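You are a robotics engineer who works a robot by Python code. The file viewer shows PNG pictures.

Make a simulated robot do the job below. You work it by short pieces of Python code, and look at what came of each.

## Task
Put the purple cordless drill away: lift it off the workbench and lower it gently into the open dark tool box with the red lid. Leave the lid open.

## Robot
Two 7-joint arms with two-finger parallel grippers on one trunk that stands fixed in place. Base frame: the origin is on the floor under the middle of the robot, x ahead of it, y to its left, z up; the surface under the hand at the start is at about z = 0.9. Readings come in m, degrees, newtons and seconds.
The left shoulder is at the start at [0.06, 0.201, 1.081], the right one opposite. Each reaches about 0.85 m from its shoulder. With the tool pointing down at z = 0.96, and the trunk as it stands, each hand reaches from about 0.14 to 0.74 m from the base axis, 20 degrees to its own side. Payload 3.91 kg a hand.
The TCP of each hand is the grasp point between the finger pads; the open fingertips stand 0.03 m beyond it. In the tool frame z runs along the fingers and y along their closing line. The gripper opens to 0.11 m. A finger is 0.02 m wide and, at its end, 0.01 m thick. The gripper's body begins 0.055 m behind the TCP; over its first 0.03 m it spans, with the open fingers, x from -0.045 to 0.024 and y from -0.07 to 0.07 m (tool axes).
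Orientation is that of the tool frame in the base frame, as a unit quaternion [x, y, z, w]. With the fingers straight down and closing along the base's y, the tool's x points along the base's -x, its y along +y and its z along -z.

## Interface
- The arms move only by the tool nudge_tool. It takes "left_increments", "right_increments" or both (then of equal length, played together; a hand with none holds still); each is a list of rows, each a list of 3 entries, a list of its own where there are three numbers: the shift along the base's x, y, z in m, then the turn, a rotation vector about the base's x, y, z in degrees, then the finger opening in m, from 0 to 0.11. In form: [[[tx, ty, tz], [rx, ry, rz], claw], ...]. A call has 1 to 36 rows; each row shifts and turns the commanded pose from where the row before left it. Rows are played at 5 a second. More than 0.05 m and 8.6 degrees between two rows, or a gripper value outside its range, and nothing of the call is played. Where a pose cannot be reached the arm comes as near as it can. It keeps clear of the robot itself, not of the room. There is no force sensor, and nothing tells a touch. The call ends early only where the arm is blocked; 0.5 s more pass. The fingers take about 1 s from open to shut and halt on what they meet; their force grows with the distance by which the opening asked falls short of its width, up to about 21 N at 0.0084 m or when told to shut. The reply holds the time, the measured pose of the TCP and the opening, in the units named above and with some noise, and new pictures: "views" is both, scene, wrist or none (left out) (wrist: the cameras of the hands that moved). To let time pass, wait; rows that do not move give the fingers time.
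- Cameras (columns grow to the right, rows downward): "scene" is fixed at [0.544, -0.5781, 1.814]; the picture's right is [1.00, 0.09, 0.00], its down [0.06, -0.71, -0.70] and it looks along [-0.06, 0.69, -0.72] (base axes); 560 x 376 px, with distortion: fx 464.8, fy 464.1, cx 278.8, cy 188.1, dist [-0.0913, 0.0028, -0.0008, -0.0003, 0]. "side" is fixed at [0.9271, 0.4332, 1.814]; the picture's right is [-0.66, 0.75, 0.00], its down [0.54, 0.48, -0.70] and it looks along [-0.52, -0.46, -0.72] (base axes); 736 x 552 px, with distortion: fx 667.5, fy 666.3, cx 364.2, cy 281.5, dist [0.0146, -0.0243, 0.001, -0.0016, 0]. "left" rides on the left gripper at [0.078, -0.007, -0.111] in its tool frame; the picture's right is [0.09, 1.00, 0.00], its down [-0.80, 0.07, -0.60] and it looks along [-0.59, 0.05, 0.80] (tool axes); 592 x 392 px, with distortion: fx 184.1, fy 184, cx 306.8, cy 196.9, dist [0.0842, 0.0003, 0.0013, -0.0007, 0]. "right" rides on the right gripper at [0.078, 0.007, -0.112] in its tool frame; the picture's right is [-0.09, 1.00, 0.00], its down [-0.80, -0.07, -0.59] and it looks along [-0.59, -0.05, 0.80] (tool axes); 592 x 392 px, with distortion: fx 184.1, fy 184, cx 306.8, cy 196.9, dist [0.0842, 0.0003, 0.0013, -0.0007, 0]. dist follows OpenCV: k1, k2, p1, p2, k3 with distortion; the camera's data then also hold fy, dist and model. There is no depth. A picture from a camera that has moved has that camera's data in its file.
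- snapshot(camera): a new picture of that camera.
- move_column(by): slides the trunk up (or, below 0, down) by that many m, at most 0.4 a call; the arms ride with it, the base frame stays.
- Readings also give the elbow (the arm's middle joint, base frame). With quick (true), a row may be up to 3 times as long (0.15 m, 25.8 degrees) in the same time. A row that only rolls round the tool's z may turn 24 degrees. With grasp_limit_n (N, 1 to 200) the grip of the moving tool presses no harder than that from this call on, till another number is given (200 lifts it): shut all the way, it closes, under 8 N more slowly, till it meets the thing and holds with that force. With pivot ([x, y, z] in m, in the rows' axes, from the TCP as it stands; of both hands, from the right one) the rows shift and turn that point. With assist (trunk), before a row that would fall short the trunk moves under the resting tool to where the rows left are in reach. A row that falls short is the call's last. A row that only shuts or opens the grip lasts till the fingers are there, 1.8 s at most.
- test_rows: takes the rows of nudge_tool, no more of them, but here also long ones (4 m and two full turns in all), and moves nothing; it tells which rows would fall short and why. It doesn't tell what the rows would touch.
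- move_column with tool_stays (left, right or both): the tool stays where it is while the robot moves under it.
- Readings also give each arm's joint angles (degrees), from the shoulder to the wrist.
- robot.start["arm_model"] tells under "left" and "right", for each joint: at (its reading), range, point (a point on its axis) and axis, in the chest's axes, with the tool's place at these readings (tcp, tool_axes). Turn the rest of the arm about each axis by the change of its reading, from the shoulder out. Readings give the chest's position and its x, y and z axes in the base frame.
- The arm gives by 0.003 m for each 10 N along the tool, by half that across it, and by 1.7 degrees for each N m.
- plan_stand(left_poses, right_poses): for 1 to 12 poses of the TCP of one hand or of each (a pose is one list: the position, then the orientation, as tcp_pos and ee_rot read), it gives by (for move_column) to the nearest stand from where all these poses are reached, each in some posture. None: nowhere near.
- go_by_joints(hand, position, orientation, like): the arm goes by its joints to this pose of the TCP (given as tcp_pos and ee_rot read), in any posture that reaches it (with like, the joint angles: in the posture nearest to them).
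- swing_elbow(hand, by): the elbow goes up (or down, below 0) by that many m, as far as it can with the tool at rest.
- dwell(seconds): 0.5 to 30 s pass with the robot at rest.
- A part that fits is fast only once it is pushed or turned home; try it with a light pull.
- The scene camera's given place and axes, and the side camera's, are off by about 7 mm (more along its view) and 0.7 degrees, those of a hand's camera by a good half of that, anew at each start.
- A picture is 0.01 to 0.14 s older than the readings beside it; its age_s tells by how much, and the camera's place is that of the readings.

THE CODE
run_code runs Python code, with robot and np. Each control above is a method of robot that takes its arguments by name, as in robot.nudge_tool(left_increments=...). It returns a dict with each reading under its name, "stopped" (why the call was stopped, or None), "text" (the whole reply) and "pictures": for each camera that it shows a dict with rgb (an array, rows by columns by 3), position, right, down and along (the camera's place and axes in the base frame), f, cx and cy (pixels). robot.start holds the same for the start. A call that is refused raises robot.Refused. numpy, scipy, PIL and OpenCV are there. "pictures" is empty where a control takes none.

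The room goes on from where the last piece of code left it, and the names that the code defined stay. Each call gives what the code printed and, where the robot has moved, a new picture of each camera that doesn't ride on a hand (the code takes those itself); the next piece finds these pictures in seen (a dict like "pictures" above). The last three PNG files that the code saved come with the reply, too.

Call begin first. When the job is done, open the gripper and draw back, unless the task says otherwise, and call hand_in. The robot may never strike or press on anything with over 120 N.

Request:
begin()

```text
The code runs in /workdir/runs/start0.
t: 0.0
left_tcp_pos: [0.3514, 0.2747, 1.2796]
left_ee_rot: [0.001, 1.0, 0.0, -0.001]
left_opening: 0.1102
left_joint angles: [0.4, -1.2, 13.6, 78.8, -20.0, 106.2, 8.1]
left_elbow: [0.0564, 0.3172, 1.3975]
right_tcp_pos: [0.3123, -0.3309, 1.307]
right_ee_rot: [0.0, 1.0, 0.0, 0.0]
right_opening: 0.1101
right_joint angles: [13.9, -7.0, 16.4, 75.4, -19.4, 111.0, -4.7]
right_elbow: [0.0182, -0.3069, 1.402]
trunk travel left (down, up): [-0.525, 0.065]
chest position: [0.0007, 0.0005, 1.0809]
chest axes: [[1.0, -0.0002, -0.0009], [0.0002, 1.0, 0.0001], [0.0009, -0.0001, 1.0]]
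at 0 s; pictures: scene, side
```

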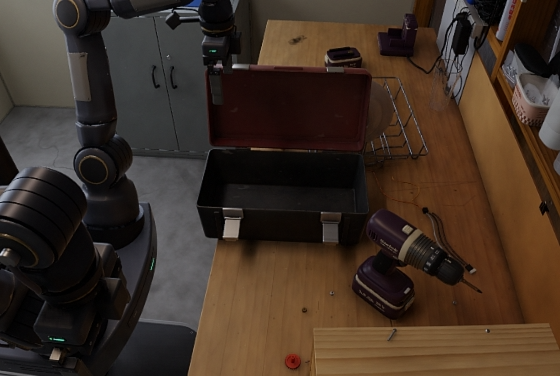

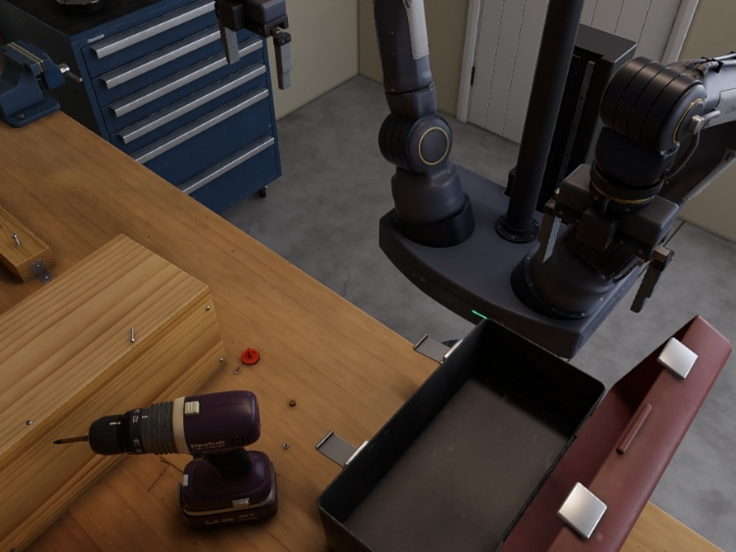

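```python
import cv2, json
from PIL import Image
print(robot.start.keys())
print(robot.start['arm_model'])
P=robot.start['pictures']
for k in P: print(k,{a:(b if a!='rgb' else b.shape) for a,b in P[k].items()})
def save(p,name,s=2,crop=None,gamma=0.7):
    im=p['rgb']
    if crop: im=im[crop[1]:crop[3],crop[0]:crop[2]]
    im=(255*(im/255.)**gamma).astype(np.uint8)
    im=cv2.resize(im,None,fx=s,fy=s,interpolation=cv2.INTER_CUBIC)
    Image.fromarray(im).save(name)
l=robot.snapshot(camera='left'); r=robot.snapshot(camera='right')
print(l['text'])
L0=l['pictures']['left'];R0=r['pictures']['right']
save(L0,'l.png');save(R0,'r.png');save(P['scene'],'s.png',3,(180,40,540,376))
```

```text
dict_keys(['stopped', 'text', 't', 'left_tcp_pos', 'left_ee_rot', 'left_opening', 'left_joint angles', 'left_elbow', 'right_tcp_pos', 'right_ee_rot', 'right_opening', 'right_joint angles', 'right_elbow', 'trunk travel left (down, up)', 'chest position', 'chest axes', 'pictures', 'arm_model'])
{'left': {'at': [0.44, -1.2, 13.6, 78.78, -20.05, 106.15, 8.14], 'range': [[-129.0, 129.0], [-84.0, 118.0], [-147.0, 147.0], [2.0, 152.0], [-164.0, 164.0], [-115.0, 115.0], [-172.0, 172.0]], 'point': [[0.0592, 0.1463, -0.1509], [0.0591, 0.2015, 0.0003], [0.0569, 0.2362, 0.0955], [0.0517, 0.3173, 0.3177], [0.1466, 0.3037, 0.3456], [0.3483, 0.2748, 0.4048], [0.3484, 0.2748, 0.3347]], 'axis': [[-0.0008, 0.343, 0.9394], [-0.0075, 0.9393, -0.343], [0.0218, -0.3427, -0.9392], [0.2279, 0.9164, -0.3291], [-0.9506, 0.1362, -0.279], [0.1418, 0.9899, 0.0001], [-0.0008, 0.0001, 1.0]], 'slides': [False, False, False, False, False, False, False], 'tcp': [0.3485, 0.2748, 0.1997], 'tool_axes': [[-1.0, 0.0001, -0.0008], [0.0001, 1.0, -0.0001], [0.0008, -0.0001, -1.0]]}, 'right': {'at': [13.9, -6.96, 16.36, 75.38, -19.42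, 111.0, -4.74], 'range': [[-129.0, 129.0], [-84.0, 118.0], [-147.0, 147.0], [2.0, 152.0], [-164.0, 164.0], [-115.0, 115.0], [-172.0, 172.0]], 'point': [[0.0592, -0.1462, -0.1509], [0.0591, -0.2013, 0.0003], [0.0471, -0.2331, 0.0958], [0.019, -0.3071, 0.3188], [0.1119, -0.3148, 0.3547], [0.3092, -0.3312, 0.4309], [0.3093, -0.3312, 0.3609]], 'axis': [[0.0008, 0.3428, -0.9394], [0.24, 0.9119, 0.333], [-0.1185, -0.313, 0.9424], [-0.0411, 0.9498, 0.3102], [0.9301, -0.0771, 0.3592], [0.0826, 0.9966, 0.0], [0.0009, -0.0001, -1.0]], 'slides': [False, False, False, False, False, False, False], 'tcp': [0.3094, -0.3312, 0.2259], 'tool_axes': [[-1.0, 0.0, -0.0009], [0.0, 1.0, -0.0001], [0.0009, -0.0001, -1.0]]}}
scene {'position': array([ 0.544 , -0.5781,  1.814 ]), 'right': array([0.996 , 0.0897, 0.    ]), 'down': array([ 0.0643, -0.7145, -0.6966]), 'along': array([-0.0625,  0.6938, -0.7174]), 'f': 464.8, 'cx': 278.8, 'cy': 188.1, 'fy': 464.1, 'dist': array([-0.0913,  0.0028, -0.0008, -0.0003,  0.    ]), 'model': 'radial', 'age_s': 0.022, 'rgb': (376, 560, 3)}
right {'position': array([ 0.232 , -0.3246,  1.4176]), 'right': array([8.660e-02, 9.962e-01, 2.000e-04]), 'down': array([ 0.8025, -0.0698,  0.5926]), 'along': array([ 0.5904, -0.0512, -0.8055]), 'f': 184.1, 'cx': 306.8, 'cy': 196.9, 'fy': 184.0, 'dist': array([ 0.0842,  0.0003,  0.0013, -0.0007,  0.    ]), 'model': 'radial', 'age_s': 0.034, 'rgb': (392, 592, 3)}
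left {'position': array([0.2727, 0.2683, 1.3915]), 'right': array([-8.610e-02,  9.963e-01, -5.000e-04]), 'down': array([0.8024, 0.0696, 0.5926]), 'along': array([ 0.5905,  0.0507, -0.8055]), 'f': 184.1, 'cx': 306.8, 'cy': 196.9, 'fy': 184.0, 'dist': array([ 0.0842,  0.0003,  0.0013, -0.0007,  0.    ]), 'model': 'radial', 'age_s': 0.03, 'rgb': (392, 592, 3)}
side {'position': array([0.9271, 0.4332, 1.814 ]), 'right': array([-0.6645,  0.7473,  0.    ]), 'down': array([ 0.537 ,  0.4775, -0.6954]), 'along': array([-0.5197, -0.4621, -0.7186]), 'f': 667.5, 'cx': 364.2, 'cy': 281.5, 'fy': 666.3, 'dist': array([ 0.0146, -0.0243,  0.001 , -0.0016,  0.    ]), 'model': 'radial', 'age_s': 0.015, 'rgb': (552, 736, 3)}
taken
at 0 s; pictures: l.png, r.png, s.png
```

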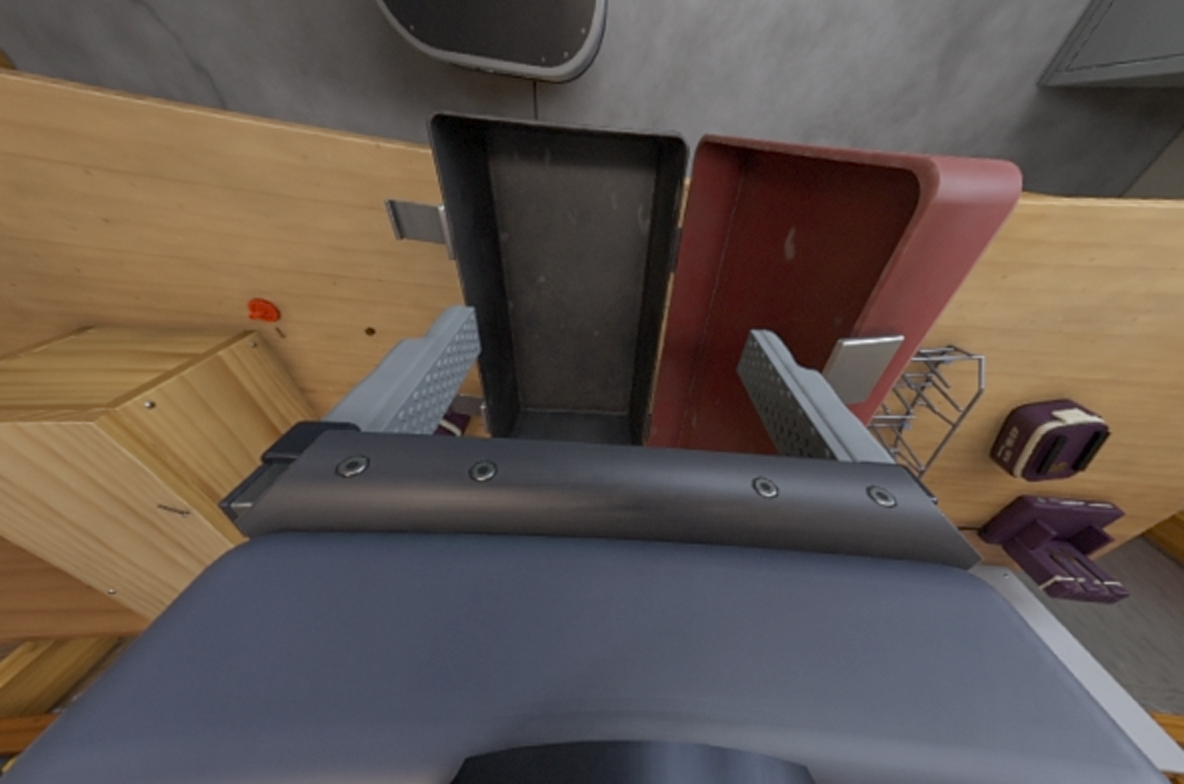

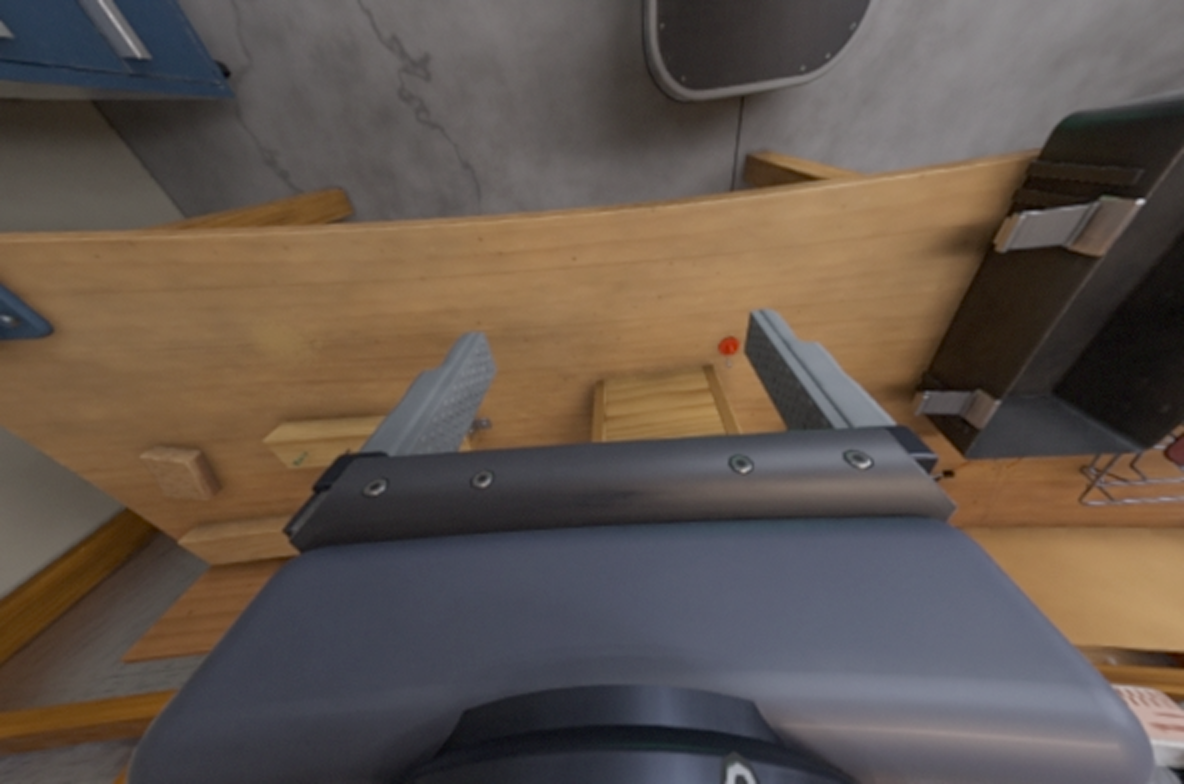

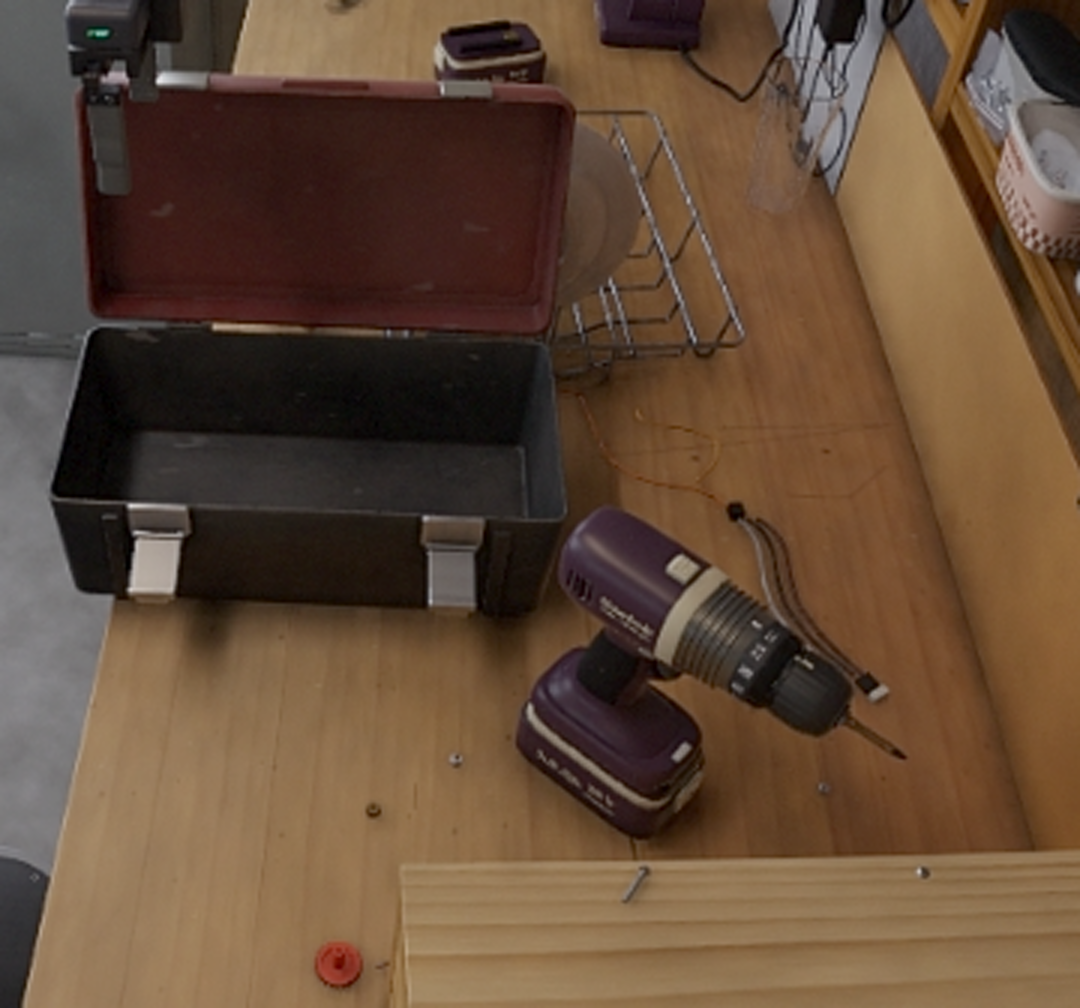

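```python
from scipy.spatial.transform import Rotation as Rot
def ray(p,uv):
    K=np.array([[p['f'],0,p['cx']],[0,p['fy'],p['cy']],[0,0,1]])
    n=cv2.undistortPointsIter(np.array([[uv]],float),K,np.array(p['dist']),None,None,(3,100,1e-9))[0,0]
    d=n[0]*p['right']+n[1]*p['down']+p['along']
    return np.array(p['position']),d/np.linalg.norm(d)
def proj(p,X):
    X=np.atleast_2d(X)-p['position']
    c=np.stack([X@p['right'],X@p['down'],X@p['along']],1)
    K=np.array([[p['f'],0,p['cx']],[0,p['fy'],p['cy']],[0,0,1]])
    return cv2.projectPoints(c,np.zeros(3),np.zeros(3),K,np.array(p['dist']))[0][:,0]
def tri(*obs):
    A=np.zeros((3,3));b=np.zeros(3);rs=[ray(p,uv) for p,uv in obs]
    for o,d in rs:
        M=np.eye(3)-np.outer(d,d);A+=M;b+=M@o
    X=np.linalg.solve(A,b)
    return X.round(4),[round(float(np.linalg.norm(np.cross(X-o,d))),4) for o,d in rs]
def onz(p,uv,z):
    o,d=ray(p,uv);return (o+d*(z-o[2])/d[2]).round(4)
S0=P['scene'];D0=P['side']
save(D0,'d1.png',4,(30,340,330,552),0.6)
save(D0,'d2.png',3,(300,290,736,552),0.6)
save(S0,'s1.png',7,(340,195,500,330),0.6)
```

```text
at 0 s; pictures: d1.png, d2.png, s1.png
```

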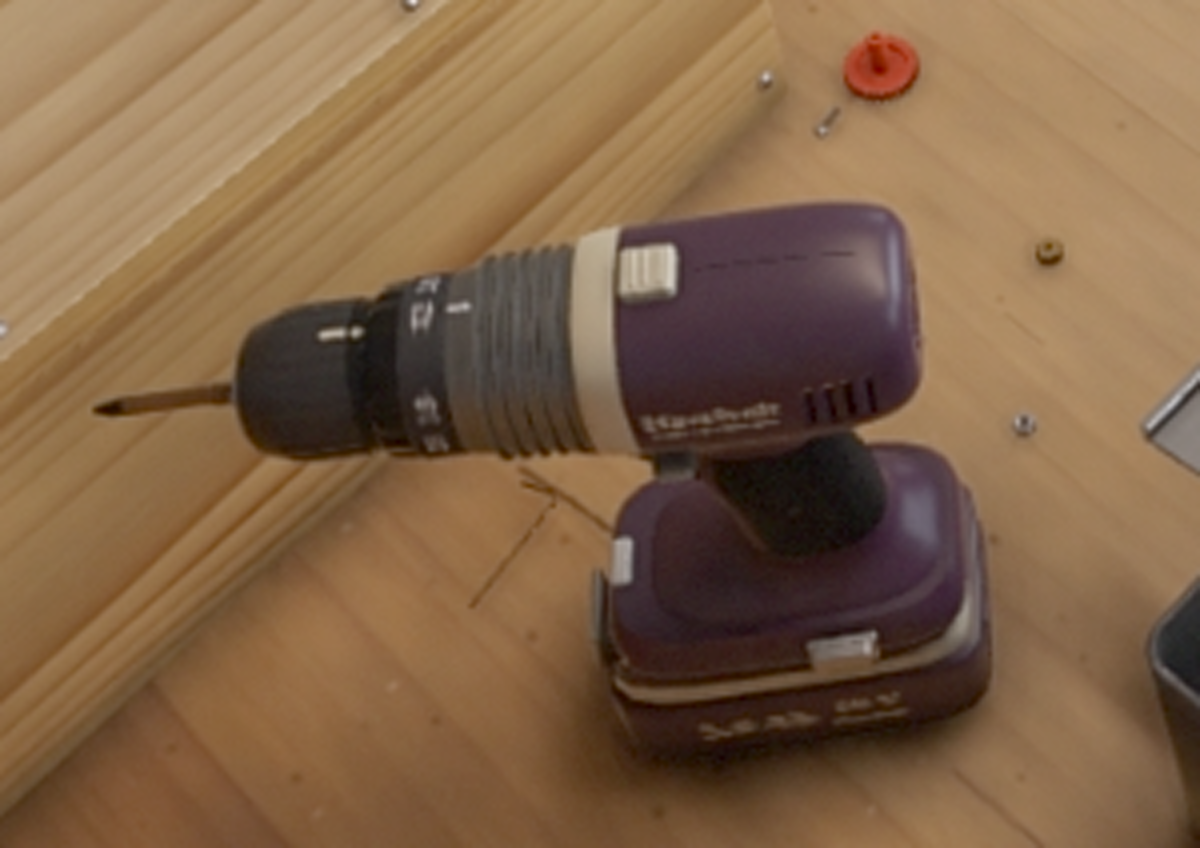

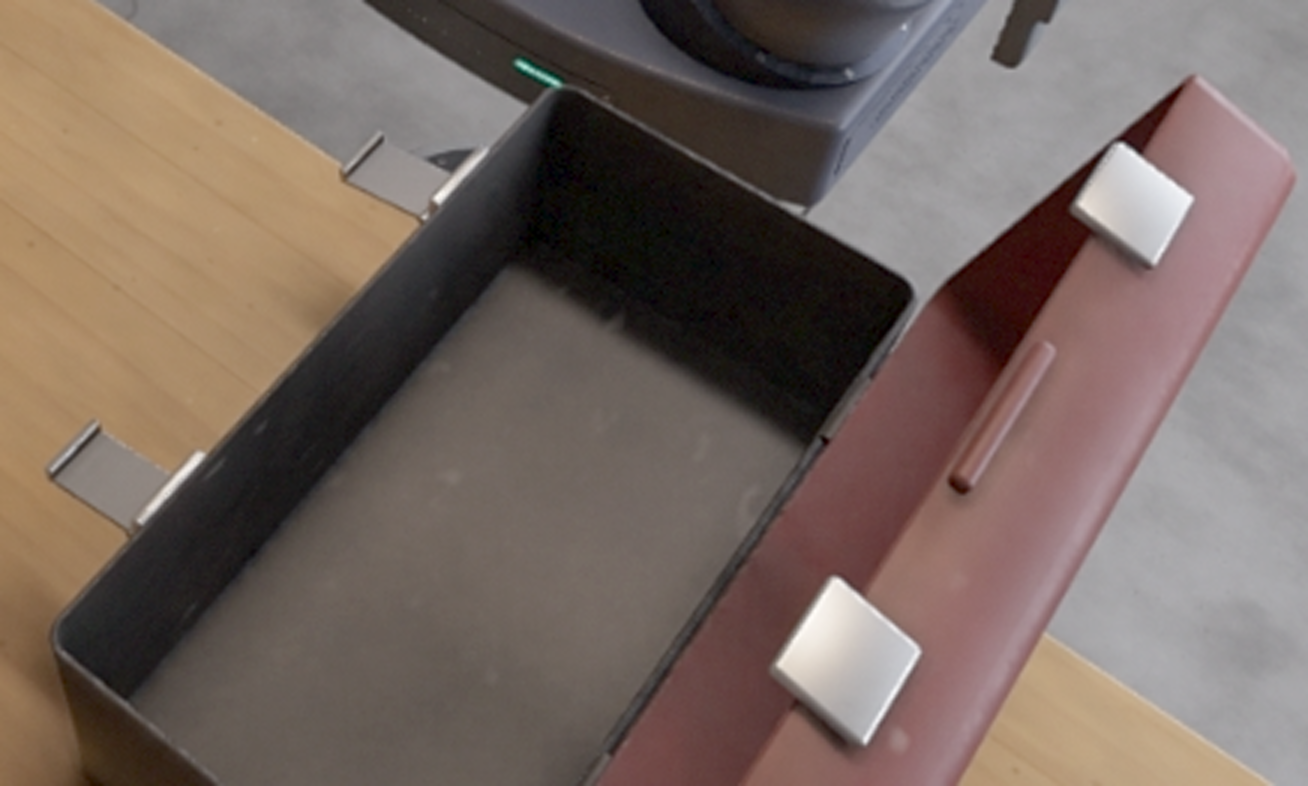

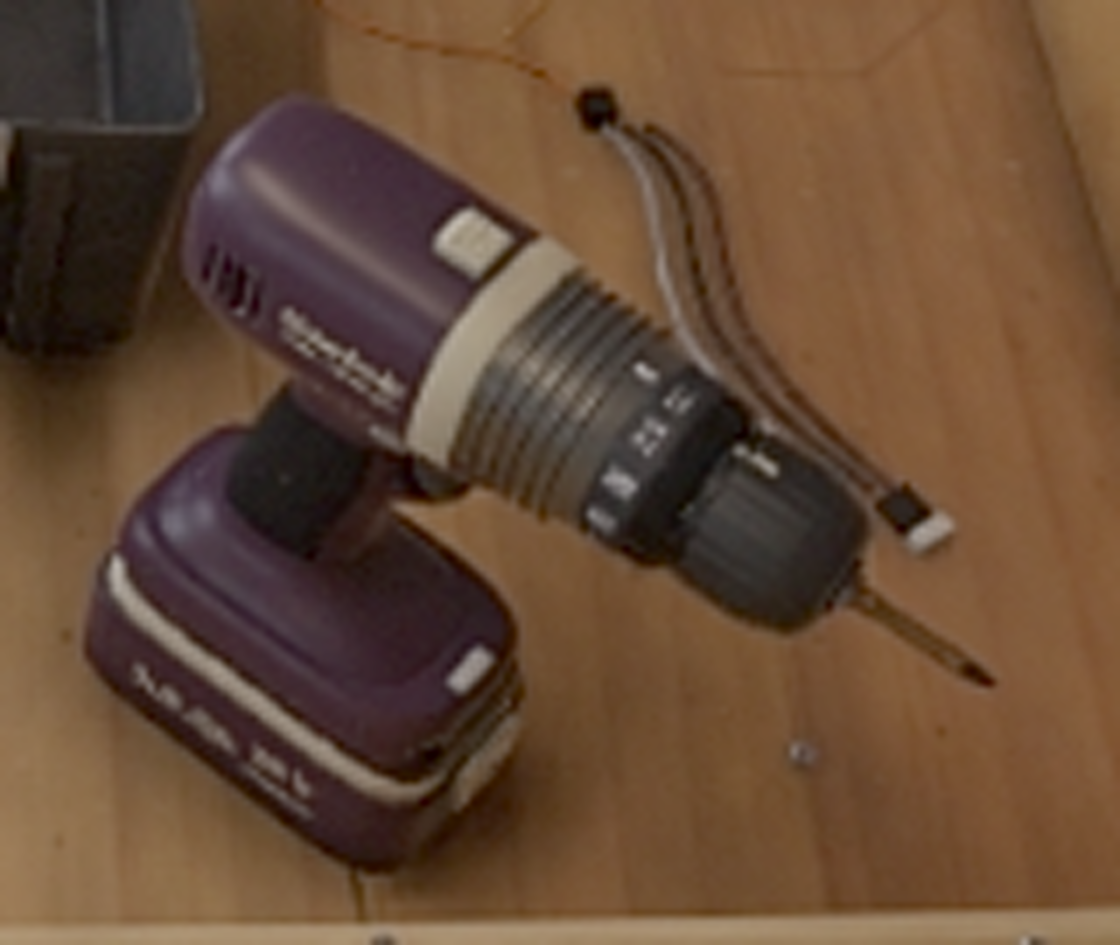

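```python
def cv(x,y,s,o): return (o[0]+(x+.5)/s-.5,o[1]+(y+.5)/s-.5)
d1=lambda x,y:(D0,cv(x,y,4,(30,340)))
d2=lambda x,y:(D0,cv(x,y,3,(300,290)))
s1=lambda x,y:(S0,cv(x,y,7,(340,195)))
s0=lambda x,y:(S0,cv(x,y,3,(180,40)))
l0=lambda x,y:(L0,cv(x,y,2,(0,0)))
r0=lambda x,y:(R0,cv(x,y,2,(0,0)))
print('tip',tri(d1(95,410),s1(995,683)))
print('switch',tri(d1(648,268),s1(475,238)))
print('chuckmark',tri(d1(340,332),s1(757,460)))
print('mark',tri(d1(458,307),s1(647,371)))
print('led',tri(d1(622,560),s1(470,670)))
print('gear',tri(d1(880,68),s0(338,965),l0(263,310),r0(729,346)))
print('gear',tri(d1(880,68),s0(338,965)))
print('nut',tri(d1(1048,251),s0(373,810),l0(370,331)))
print('nut2',tri(d1(1023,424),s0(456,760)))
print('box near-right',tri(d2(560,85),s0(53,497),l0(432,116)))
print('box near-left',tri(d2(915,288),s0(90,329),l0(686,137)))
print('box far-right',tri(d2(55,645),s0(565,518)))
print('box far-right',tri(d2(55,645),s0(565,518),r0(965,456)))
print('latch1',tri(d2(1130,203),s0(184,79)))
print('latch2',tri(d2(845,660),s0(466,89)))
for z in (0.9,):
  print(onz(*s0(526,447),z),onz(*s0(140,432),z),onz(*d2(510,265),z),onz(*d2(128,700),z))
```

```text
tip (array([ 0.8622, -0.12  ,  1.1089]), [0.0013, 0.0013])
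switch (array([ 0.7328, -0.0133,  1.1442]), [0.0014, 0.0014])
chuckmark (array([ 0.8028, -0.0716,  1.1318]), [0.0012, 0.0012])
mark (array([ 0.776 , -0.049 ,  1.1371]), [0.0012, 0.0012])
led (array([ 0.7627, -0.0396,  0.975 ]), [0.0019, 0.0019])
gear (array([ 0.5328, -0.1769,  0.9031]), [0.0025, 0.0061, 0.0009, 0.0077])
gear (array([ 0.5339, -0.1812,  0.902 ]), [0.0021, 0.0021])
nut (array([ 0.5511, -0.0593,  0.8999]), [0.0031, 0.0022, 0.0023])
nut2 (array([ 0.6111, -0.0121,  0.8999]), [0.0021, 0.0021])
box near-right (array([0.2894, 0.1226, 1.0181]), [0.0054, 0.0033, 0.0046])
box near-left (array([0.2813, 0.3222, 1.0179]), [0.0041, 0.0041, 0.0057])
box far-right (array([0.6823, 0.1356, 1.0165]), [0.0023, 0.0023])
box far-right (array([0.681 , 0.1376, 1.0161]), [0.0016, 0.0043, 0.0043])
latch1 (array([0.3643, 0.3896, 1.2271]), [0.0026, 0.0026])
latch2 (array([0.5887, 0.3981, 1.2245]), [0.002, 0.002])
[0.6729 0.3224 0.9   ] [0.3181 0.3099 0.9   ] [0.3169 0.1265 0.9   ] [0.6406 0.1375 0.9   ]
at 0 s; pictures: none, as the robot has not moved
```

```python
def ori(yaw,tilt):
    return Rot.from_euler('z',yaw,degrees=True)*Rot.from_euler('y',-tilt,degrees=True)*Rot.from_quat([0,1,0,0])
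print(ori(0,30).as_matrix().round(3))
st=robot.move_column(by=0.06); print(st['text'])
def cur(): return np.array(st['left_tcp_pos']),Rot.from_quat(st['left_ee_rot'])
def seg(p0,r0,p1,r1,claw,v=0.02,w=5,ease=False):
    dp=np.array(p1)-p0; dr=(r1*r0.inv()).as_rotvec(degrees=True)
    n=max(1,int(np.ceil(max(np.linalg.norm(dp)/v,np.linalg.norm(dr)/w))))
    if ease:
        n=int(np.ceil(n*1.57))+1
        t=np.diff(0.5-0.5*np.cos(np.linspace(0,np.pi,n+1)))
    else: t=np.ones(n)/n
    return [[(dp*a).tolist(),(dr*a).tolist(),claw] for a in t]
def longrows(ways,claw=0.11):
    p,r=cur();rows=[]
    for p1,r1 in ways:
        rows.append([(np.array(p1)-p).tolist(),(r1*r.inv()).as_rotvec(degrees=True).tolist(),claw]);p,r=np.array(p1),r1
    return rows
u=np.array([np.cos(np.radians(-39.5)),np.sin(np.radians(-39.5)),0])
G=np.array([0.7328,-0.0133,1.112])-0.008*u
for tilt in (22,26,30,35):
    R=ori(-39.5,tilt);a=R.apply([0,0,1]);g=G-0.008*a
    t=robot.test_rows(left_increments=longrows([(g-0.16*a,R),(g,R),(g+[0,0,0.05],R),(g+[0,0,0.10],R),(g+[0,0,0.16],R),([0.45,0.22,1.28],ori(0,tilt)),([0.45,0.22,1.12],ori(0,tilt))]))
    print(tilt,t['text'])
```

```text
[[-0.866  0.     0.5  ]
 [ 0.     1.     0.   ]
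 [-0.5    0.    -0.866]]
t: 1.3
left_tcp_pos: [0.3506, 0.2756, 1.3402]
left_ee_rot: [0.001, 1.0, 0.0, -0.001]
left_opening: 0.1102
left_joint angles: [1.6, -1.2, 14.6, 78.7, -20.0, 106.2, 8.0]
left_elbow: [0.0544, 0.3174, 1.4583]
right_tcp_pos: [0.312, -0.3314, 1.3638]
right_ee_rot: [0.0, 1.0, 0.0, -0.001]
right_opening: 0.1101
right_joint angles: [14.6, -6.9, 17.0, 75.4, -19.3, 111.0, -4.7]
right_elbow: [0.0214, -0.3096, 1.4573]
trunk travel left (down, up): [-0.585, 0.005]
chest position: [0.0012, 0.0005, 1.1411]
chest axes: [[1.0, 0.0, -0.0009], [0.0, 1.0, 0.0], [0.0009, 0.0, 1.0]]
22 left hand would fall short: row 3, 4, 5, 6 (row 3: joint 4 at its end (1 is at the shoulder); short by 0.031 m and 0.0 degrees; another posture of the arm reaches the last pose; with assist the robot looks for a place from which the rows are in reach)
26 left hand would fall short: row 4, 5, 6 (row 4: joint 4 at its end (1 is at the shoulder); short by 0.038 m and 0.0 degrees; another posture of the arm reaches the last pose; with assist the robot looks for a place from which the rows are in reach)
30 left hand would fall short: row 5 (row 5: joint 4 at its end (1 is at the shoulder); short by 0.06 m and 0.0 degrees; another posture of the arm reaches the last pose; with assist the robot looks for a place from which the rows are in reach)
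35 left hand would fall short: row 5 (row 5: joint 4 at its end (1 is at the shoulder); short by 0.022 m and 0.0 degrees; another posture of the arm reaches the last pose; with assist the robot looks for a place from which the rows are in reach)
at 1 s; pictures: scene, side
```

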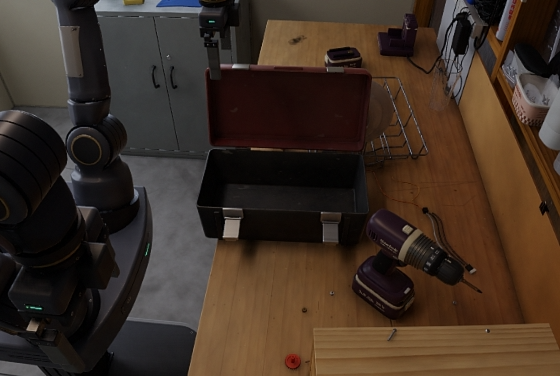

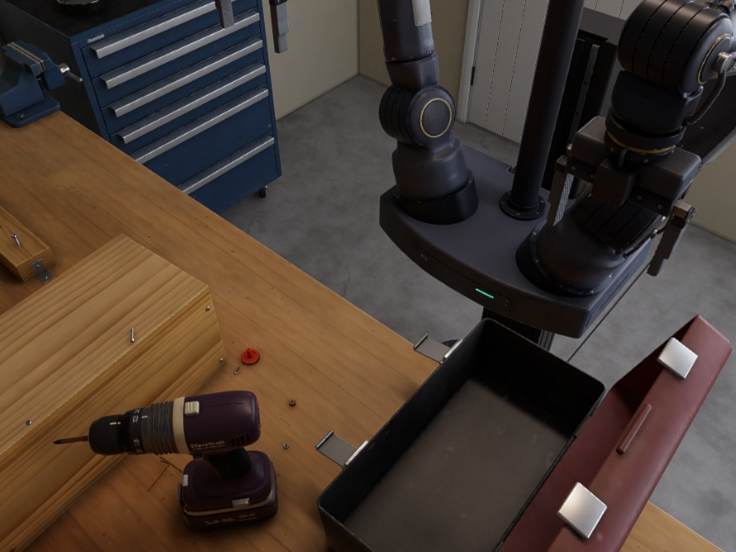

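```python
def go(p1,r1,claw,v=0.025,w=5,views='wrist',ease=True,**kw):
    global st
    p,r=cur()
    rows=seg(p,r,p1,r1,claw,v,w,ease)
    for i in range(0,len(rows),36):
        st=robot.nudge_tool(left_increments=rows[i:i+36],**kw)
        if st['stopped']: print('STOPPED',st['stopped']);break
    p,r=cur()
    print('t',st['t'],'pos',p,'err',(p-p1).round(4),(r*r1.inv()).as_rotvec(degrees=True).round(1),'open',st['left_opening'],'q',st['left_joint angles'],'elbow',st['left_elbow'])
def snap(c='left'): return robot.snapshot(camera=c)['pictures'][c]
R=ori(-39.5,30);a=R.apply([0,0,1])
go([0.47,0.19,1.30],ori(-10,15),0.11); L1=snap()
go(G-0.15*a,R,0.11); L2=snap()
save(L1,'l1.png',3,(100,0,520,260));save(L2,'l2.png',4,(170,40,450,260))
```

```text
t 4.9 pos [0.4691 0.1901 1.2988] err [-0.0009  0.0001 -0.0012] [0.  0.1 0.2] open 0.1102 q [-4.2, 11.5, 18.8, 78.4, -25.3, 83.5, 11.3] elbow [0.1292, 0.3132, 1.4517]
t 9.6 pos [0.6687 0.0374 1.2438] err [-0.0001 -0.0021  0.0019] [-0.1 -0.4  0.1] open 0.1102 q [-10.7, 48.2, 24.1, 43.5, -28.5, 70.3, -15.0] elbow [0.3066, 0.2362, 1.3668]
at 10 s; pictures: scene, side, l1.png, l2.png
```

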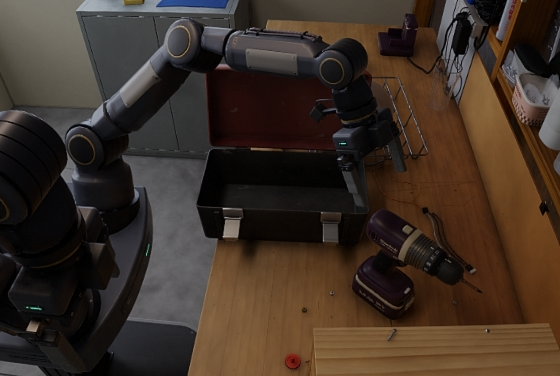

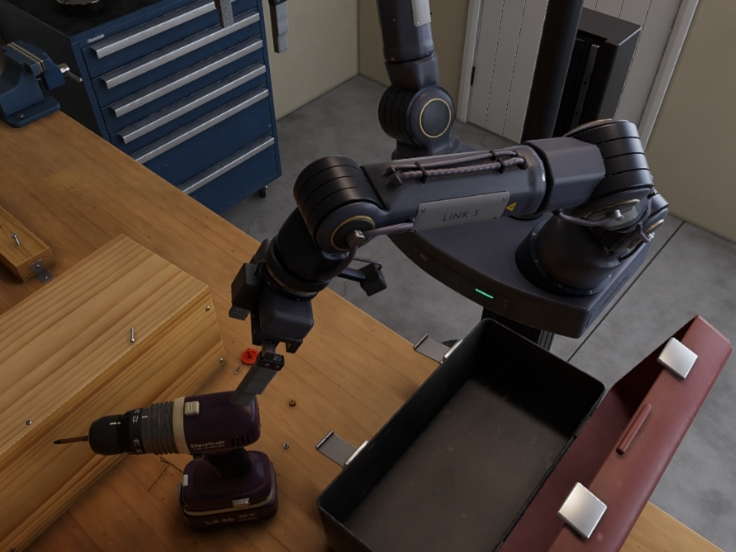

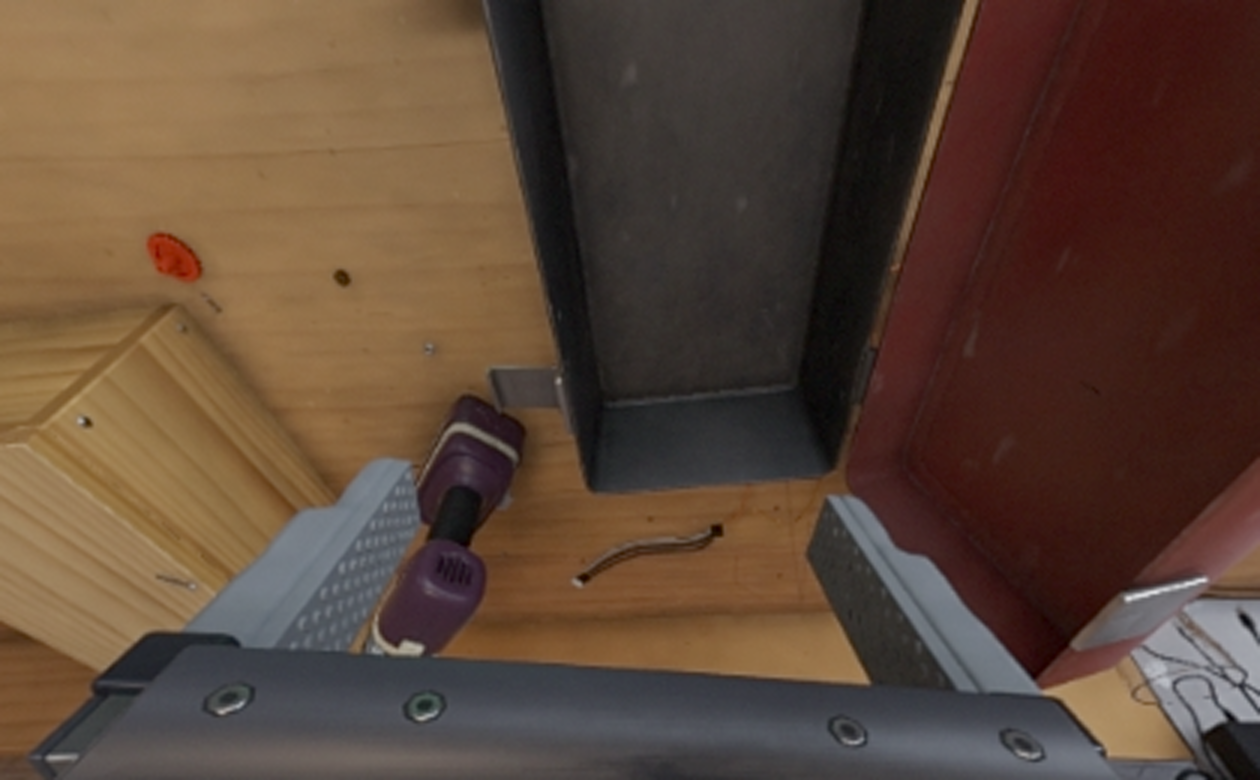

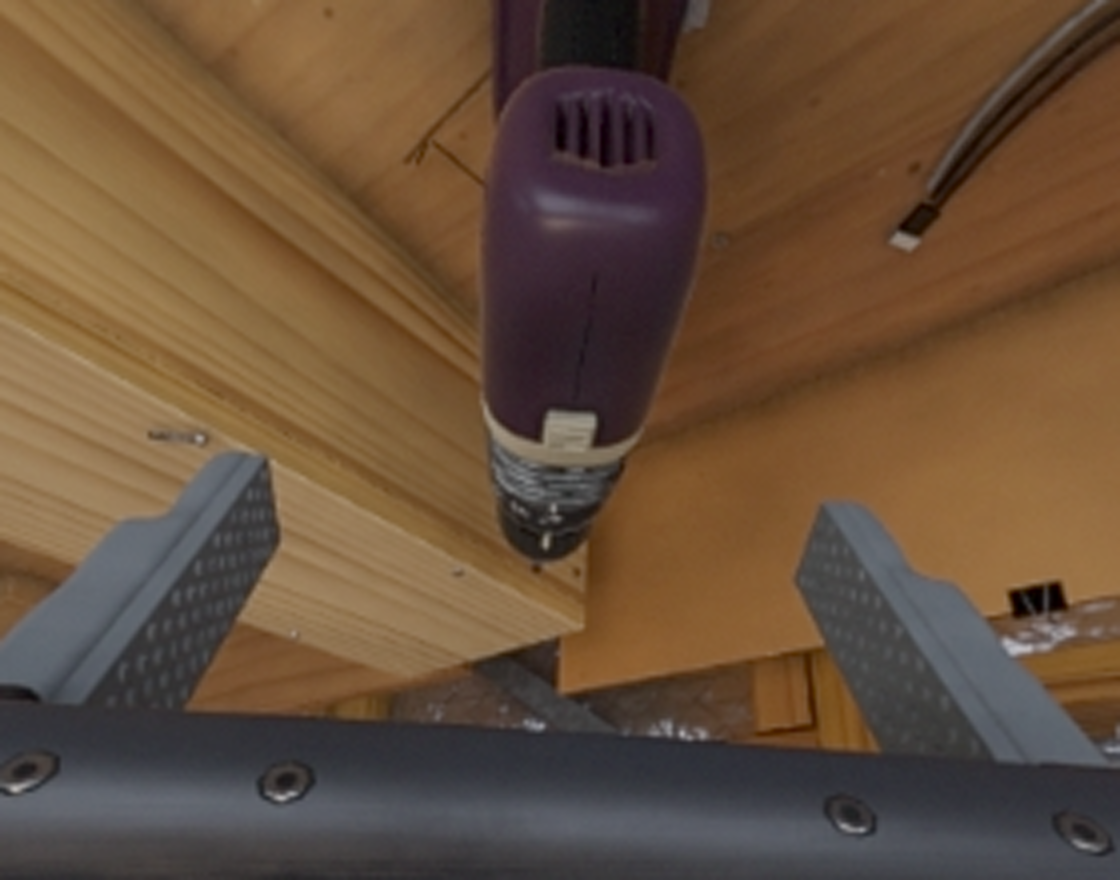

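```python
l1=lambda x,y:(L1,cv(x,y,3,(100,0)))
l2=lambda x,y:(L2,cv(x,y,4,(170,40)))
print('switch',tri(d1(648,268),s1(475,238),l2(570,430)), tri(l1(410,648),l2(570,430)))
print('chuckmark',tri(d1(340,332),s1(757,460),l2(546,541)))
print('tip',tri(d1(95,410),s1(995,683),l2(537,568)))
print('vent',tri(l1(454,571),l2(605,128)))
print('nut',tri(l0(370,331),l1(342,277)),onz(*l1(342,277),0.9), onz(*l1(429,349),0.9))
print('floor corner',tri(l1(797,386),s0(526,447),l0(630,414)),tri(l1(606,404),l0(521,410)))
print('rim',onz(*l1(590,492),1.017),onz(*l1(838,474),1.017))
p,r=cur()
for y in (-0.055,0.055):
  for x in (-0.01,0.01):
    print(x,y,(proj(L2,p+r.apply([x,y,0.03]))[0]+.5-[170,40])*4-.5)
go(G-0.085*a,R,0.11,v=0.02); L3=snap()
save(L3,'l3.png',4,(170,0,450,260))
```

```text
switch (array([ 0.7337, -0.0095,  1.1409]), [0.0052, 0.0019, 0.0054]) (array([ 0.7319, -0.0059,  1.1414]), [0.0028, 0.0028])
chuckmark (array([ 0.8039, -0.0689,  1.1295]), [0.0039, 0.0015, 0.004])
tip (array([ 0.8631, -0.1178,  1.1048]), [0.0045, 0.0021, 0.0045])
vent (array([0.6689, 0.0452, 1.1167]), [0.0025, 0.0025])
nut (array([ 0.5419, -0.0447,  0.9169]), [0.0008, 0.0008]) [ 0.5487 -0.0528  0.9   ] [ 0.6096 -0.0051  0.9   ]
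floor corner (array([0.6749, 0.3311, 0.8936]), [0.0017, 0.0019, 0.0023]) (array([0.6556, 0.1517, 0.9291]), [0.0, 0.0])
rim [0.6838 0.1378 1.017 ] [0.6797 0.346  1.017 ]
-0.01 -0.055 [293.71985305 559.6424043 ]
0.01 -0.055 [281.33705753 475.36353629]
-0.01 0.055 [782.36243357 595.32093058]
0.01 0.055 [808.7305838  517.01885538]
t 11.4 pos [0.6936 0.0211 1.1858] err [-0.0002  0.0023  0.0002] [-0.1  0.2 -0. ] open 0.1102 q [-10.5, 54.9, 22.8, 41.9, -28.9, 65.4, -15.3] elbow [0.3337, 0.2182, 1.34]
at 11 s; pictures: scene, side, l3.png
```

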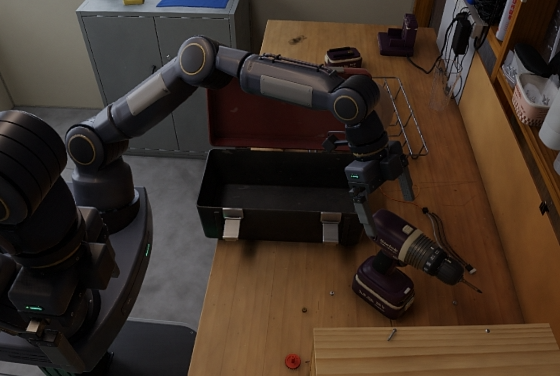

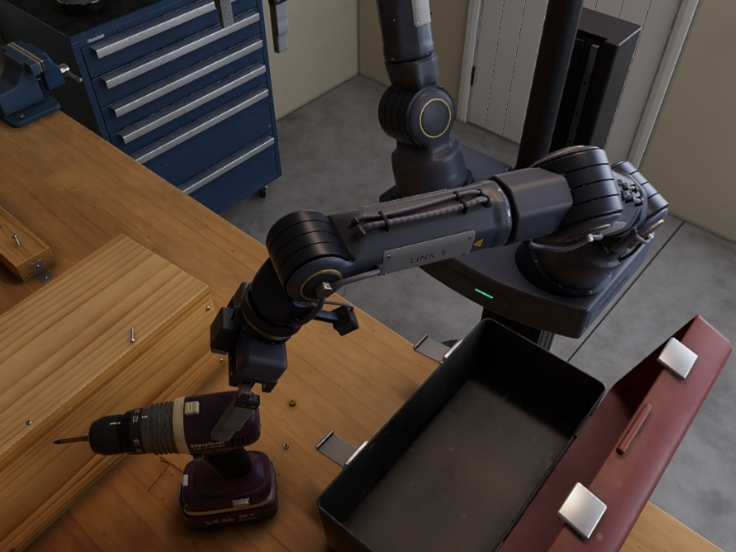

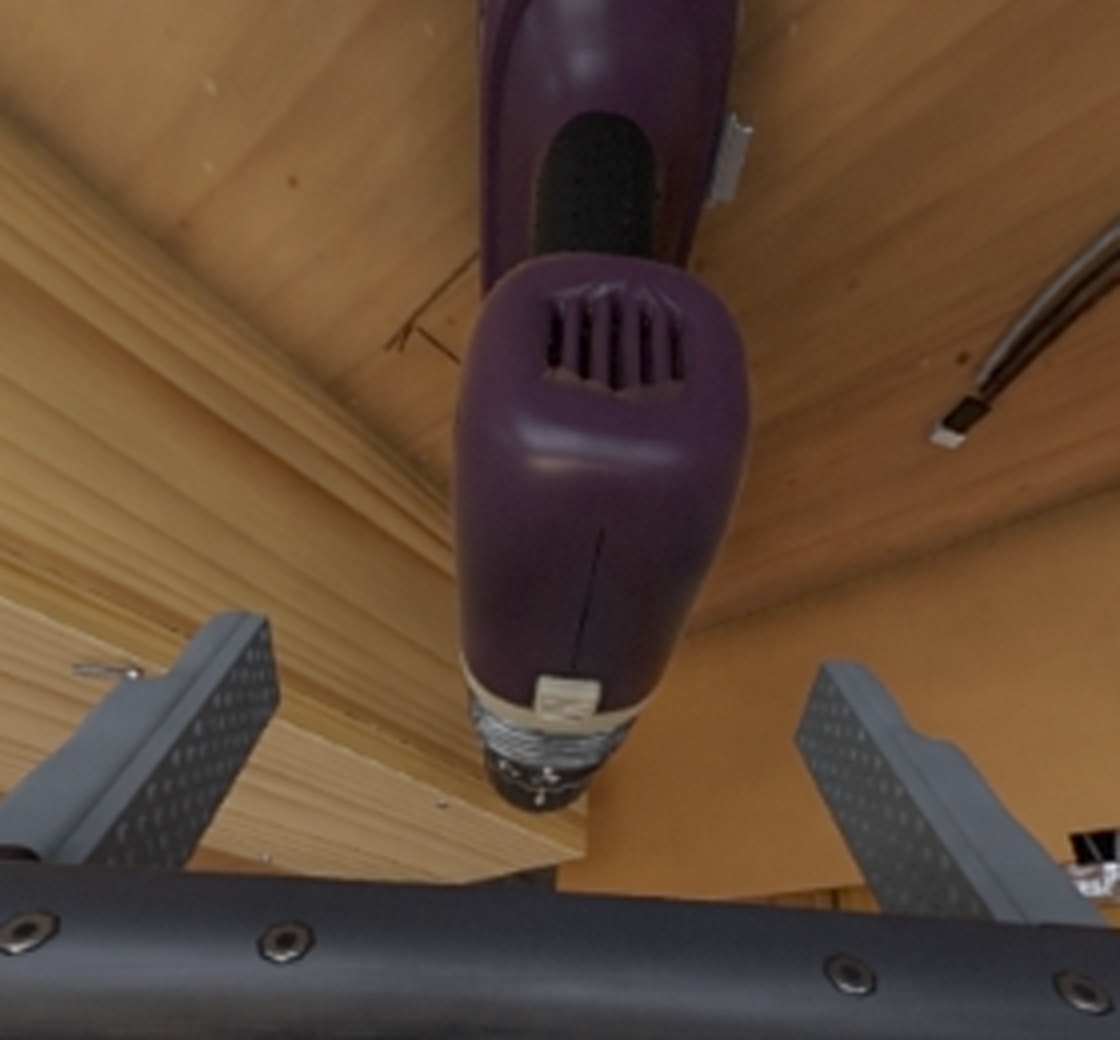

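```python
l3=lambda x,y:(L3,cv(x,y,4,(170,0)))
nrm=np.array([-u[1],u[0],0])
O=np.array([0.7328,-0.0133,0])
def loc(X): X=np.array(X)-O; return np.array([X@u,X@nrm,X[2]]).round(4)
print('switch',loc(onz(*l3(568,698),1.143)),loc(onz(*l2(570,430),1.143)),tri(l3(568,698),l2(570,430)))
print('seam',loc(onz(*l3(603,530),1.140)),loc(onz(*l3(577,660),1.141)))
print('chuckmark',loc(onz(*l3(540,797),1.131)),loc(onz(*l2(546,541),1.131)))
print('vent',loc(tri(l3(615,340),l2(605,128))[0]),loc(onz(*l3(615,340),1.112)))
print('ring edges',loc(onz(*l3(463,655),1.118)),loc(onz(*l3(645,700),1.118)))
def onplane(p,uv,off=0.003):
    o,d=ray(p,uv);t=(off-(o-O)@nrm)/(d@nrm);return loc(o+t*d)
for nme,q in dict(rear=(920,335),ringtop=(600,260),chuckend=(235,392),tip=(95,410)).items(): print(nme,onplane(*d1(*q),0))
for nme,q in dict(batrear=(990,690),batfront=(640,760),batbot=(820,742)).items(): print(nme,loc(onz(*d1(*q),0.9)))
for nme,q in dict(batrear=(88,655),batfront=(370,868),batfront2=(515,740)).items(): print(nme,loc(onz(*s1(*q),0.9)))
print(loc(cur()[0]))
S3=seen['scene'];D3=seen['side']
def mark(p,pts,name,s,crop):
    im=p['rgb'][crop[1]:crop[3],crop[0]:crop[2]]
    im=(255*(im/255.)**0.6).astype(np.uint8)
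    im=cv2.resize(im,None,fx=s,fy=s,interpolation=cv2.INTER_CUBIC)
    for q in proj(p,np.array(pts)):
        c=(q+.5-crop[:2])*s-.5
        cv2.circle(im,(int(c[0]),int(c[1])),4,(0,255,0),1)
    Image.fromarray(im).save(name)
p,r=cur()
pts=[p+r.apply([x,y,0.03]) for x in(-.01,.01) for y in (-.055,.055,-.065,.065)]
mark(D3,pts,'a.png',5,(130,300,330,530));mark(S3,pts,'b.png',7,(330,150,470,290))
```

```text
switch [-0.0051  0.0082  1.143 ] [-0.0098  0.0072  1.143 ] (array([0.7179, 0.0073, 1.1547]), [0.0003, 0.0003])
seam [-0.0634  0.0089  1.14  ] [-0.0201  0.0088  1.141 ]
chuckmark [0.0913 0.0066 1.131 ] [0.0836 0.0055 1.131 ]
vent [-0.1273  0.0016  1.178 ] [-0.0805  0.008   1.112 ]
ring edges [ 0.0167 -0.0226  1.118 ] [0.034  0.0367 1.118 ]
rear [-0.0749  0.      1.0902]
ringtop [0.0111 0.     1.1521]
chuckend [0.1261 0.     1.1091]
tip [ 0.1661 -0.      1.1094]
batrear [-0.0773  0.0275  0.9   ]
batfront [0.0448 0.034  0.9   ]
batbot [-0.0173  0.0372  0.9   ]
batrear [-0.0674 -0.0335  0.9   ]
batfront [ 0.0445 -0.0328  0.9   ]
batfront2 [0.0516 0.0372 0.9   ]
[-0.0521  0.0016  1.1858]
at 11 s; pictures: a.png, b.png
```

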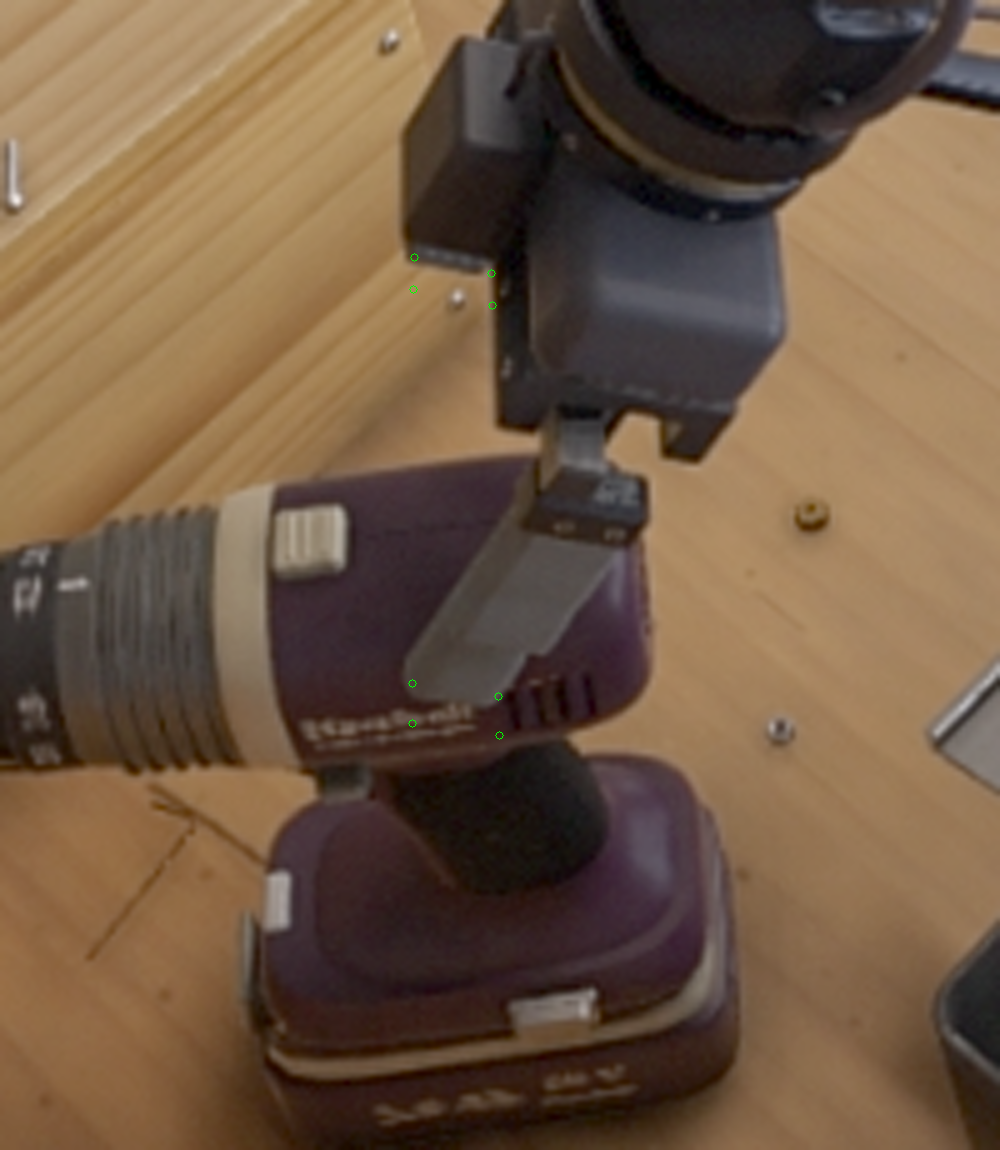

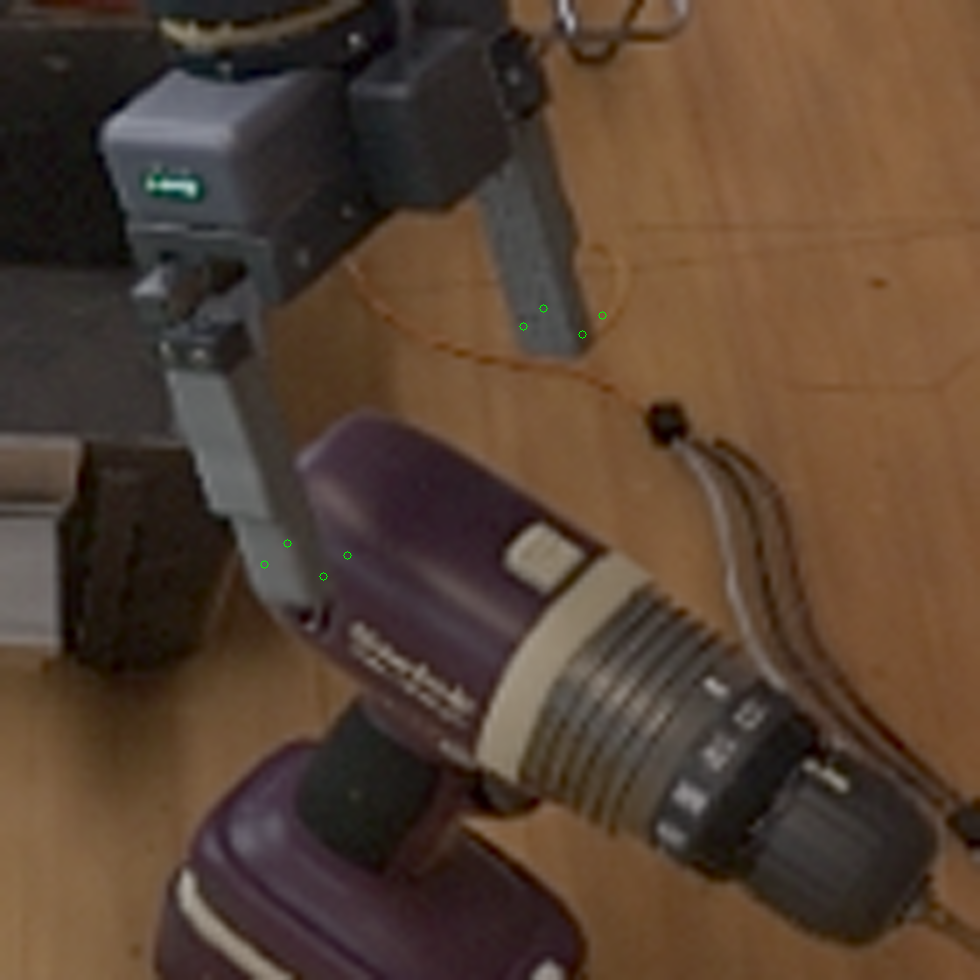

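```python
R=ori(-40.2,30);a=R.apply([0,0,1])
C=O-0.004*u+0.008*nrm+[0,0,1.112]
g=C-0.006*a
go(g-0.06*a,R,0.11,v=0.012)
go(g-0.012*a,R,0.11,v=0.012)
L4=snap();D4=snap('side');S4=snap('scene')
print(loc(cur()[0]))
save(L4,'l4.png',3,(130,0,490,280));save(D4,'a.png',5,(100,310,330,540),0.6);save(S4,'b.png',7,(330,160,490,320),0.6)
```

```text
t 12.8 pos [0.71   0.0164 1.168 ] err [ 0.0004 -0.0003 -0.0012] [ 0.1 -0.   0. ] open 0.1102 q [-10.8, 59.0, 22.7, 37.1, -29.1, 65.6, -17.5] elbow [0.348, 0.212, 1.3257]
t 14.8 pos [ 7.2720e-01 -4.0000e-04  1.1276e+00] err [-0.0007 -0.0016  0.    ] [ 0.1 -0.   0.1] open 0.1102 q [-11.6, 65.4, 21.9, 32.3, -29.4, 63.6, -18.4] elbow [0.3606, 0.1929, 1.2961]
[-0.0125  0.0064  1.1276]
at 15 s; pictures: scene, side, l4.png, a.png, b.png
```

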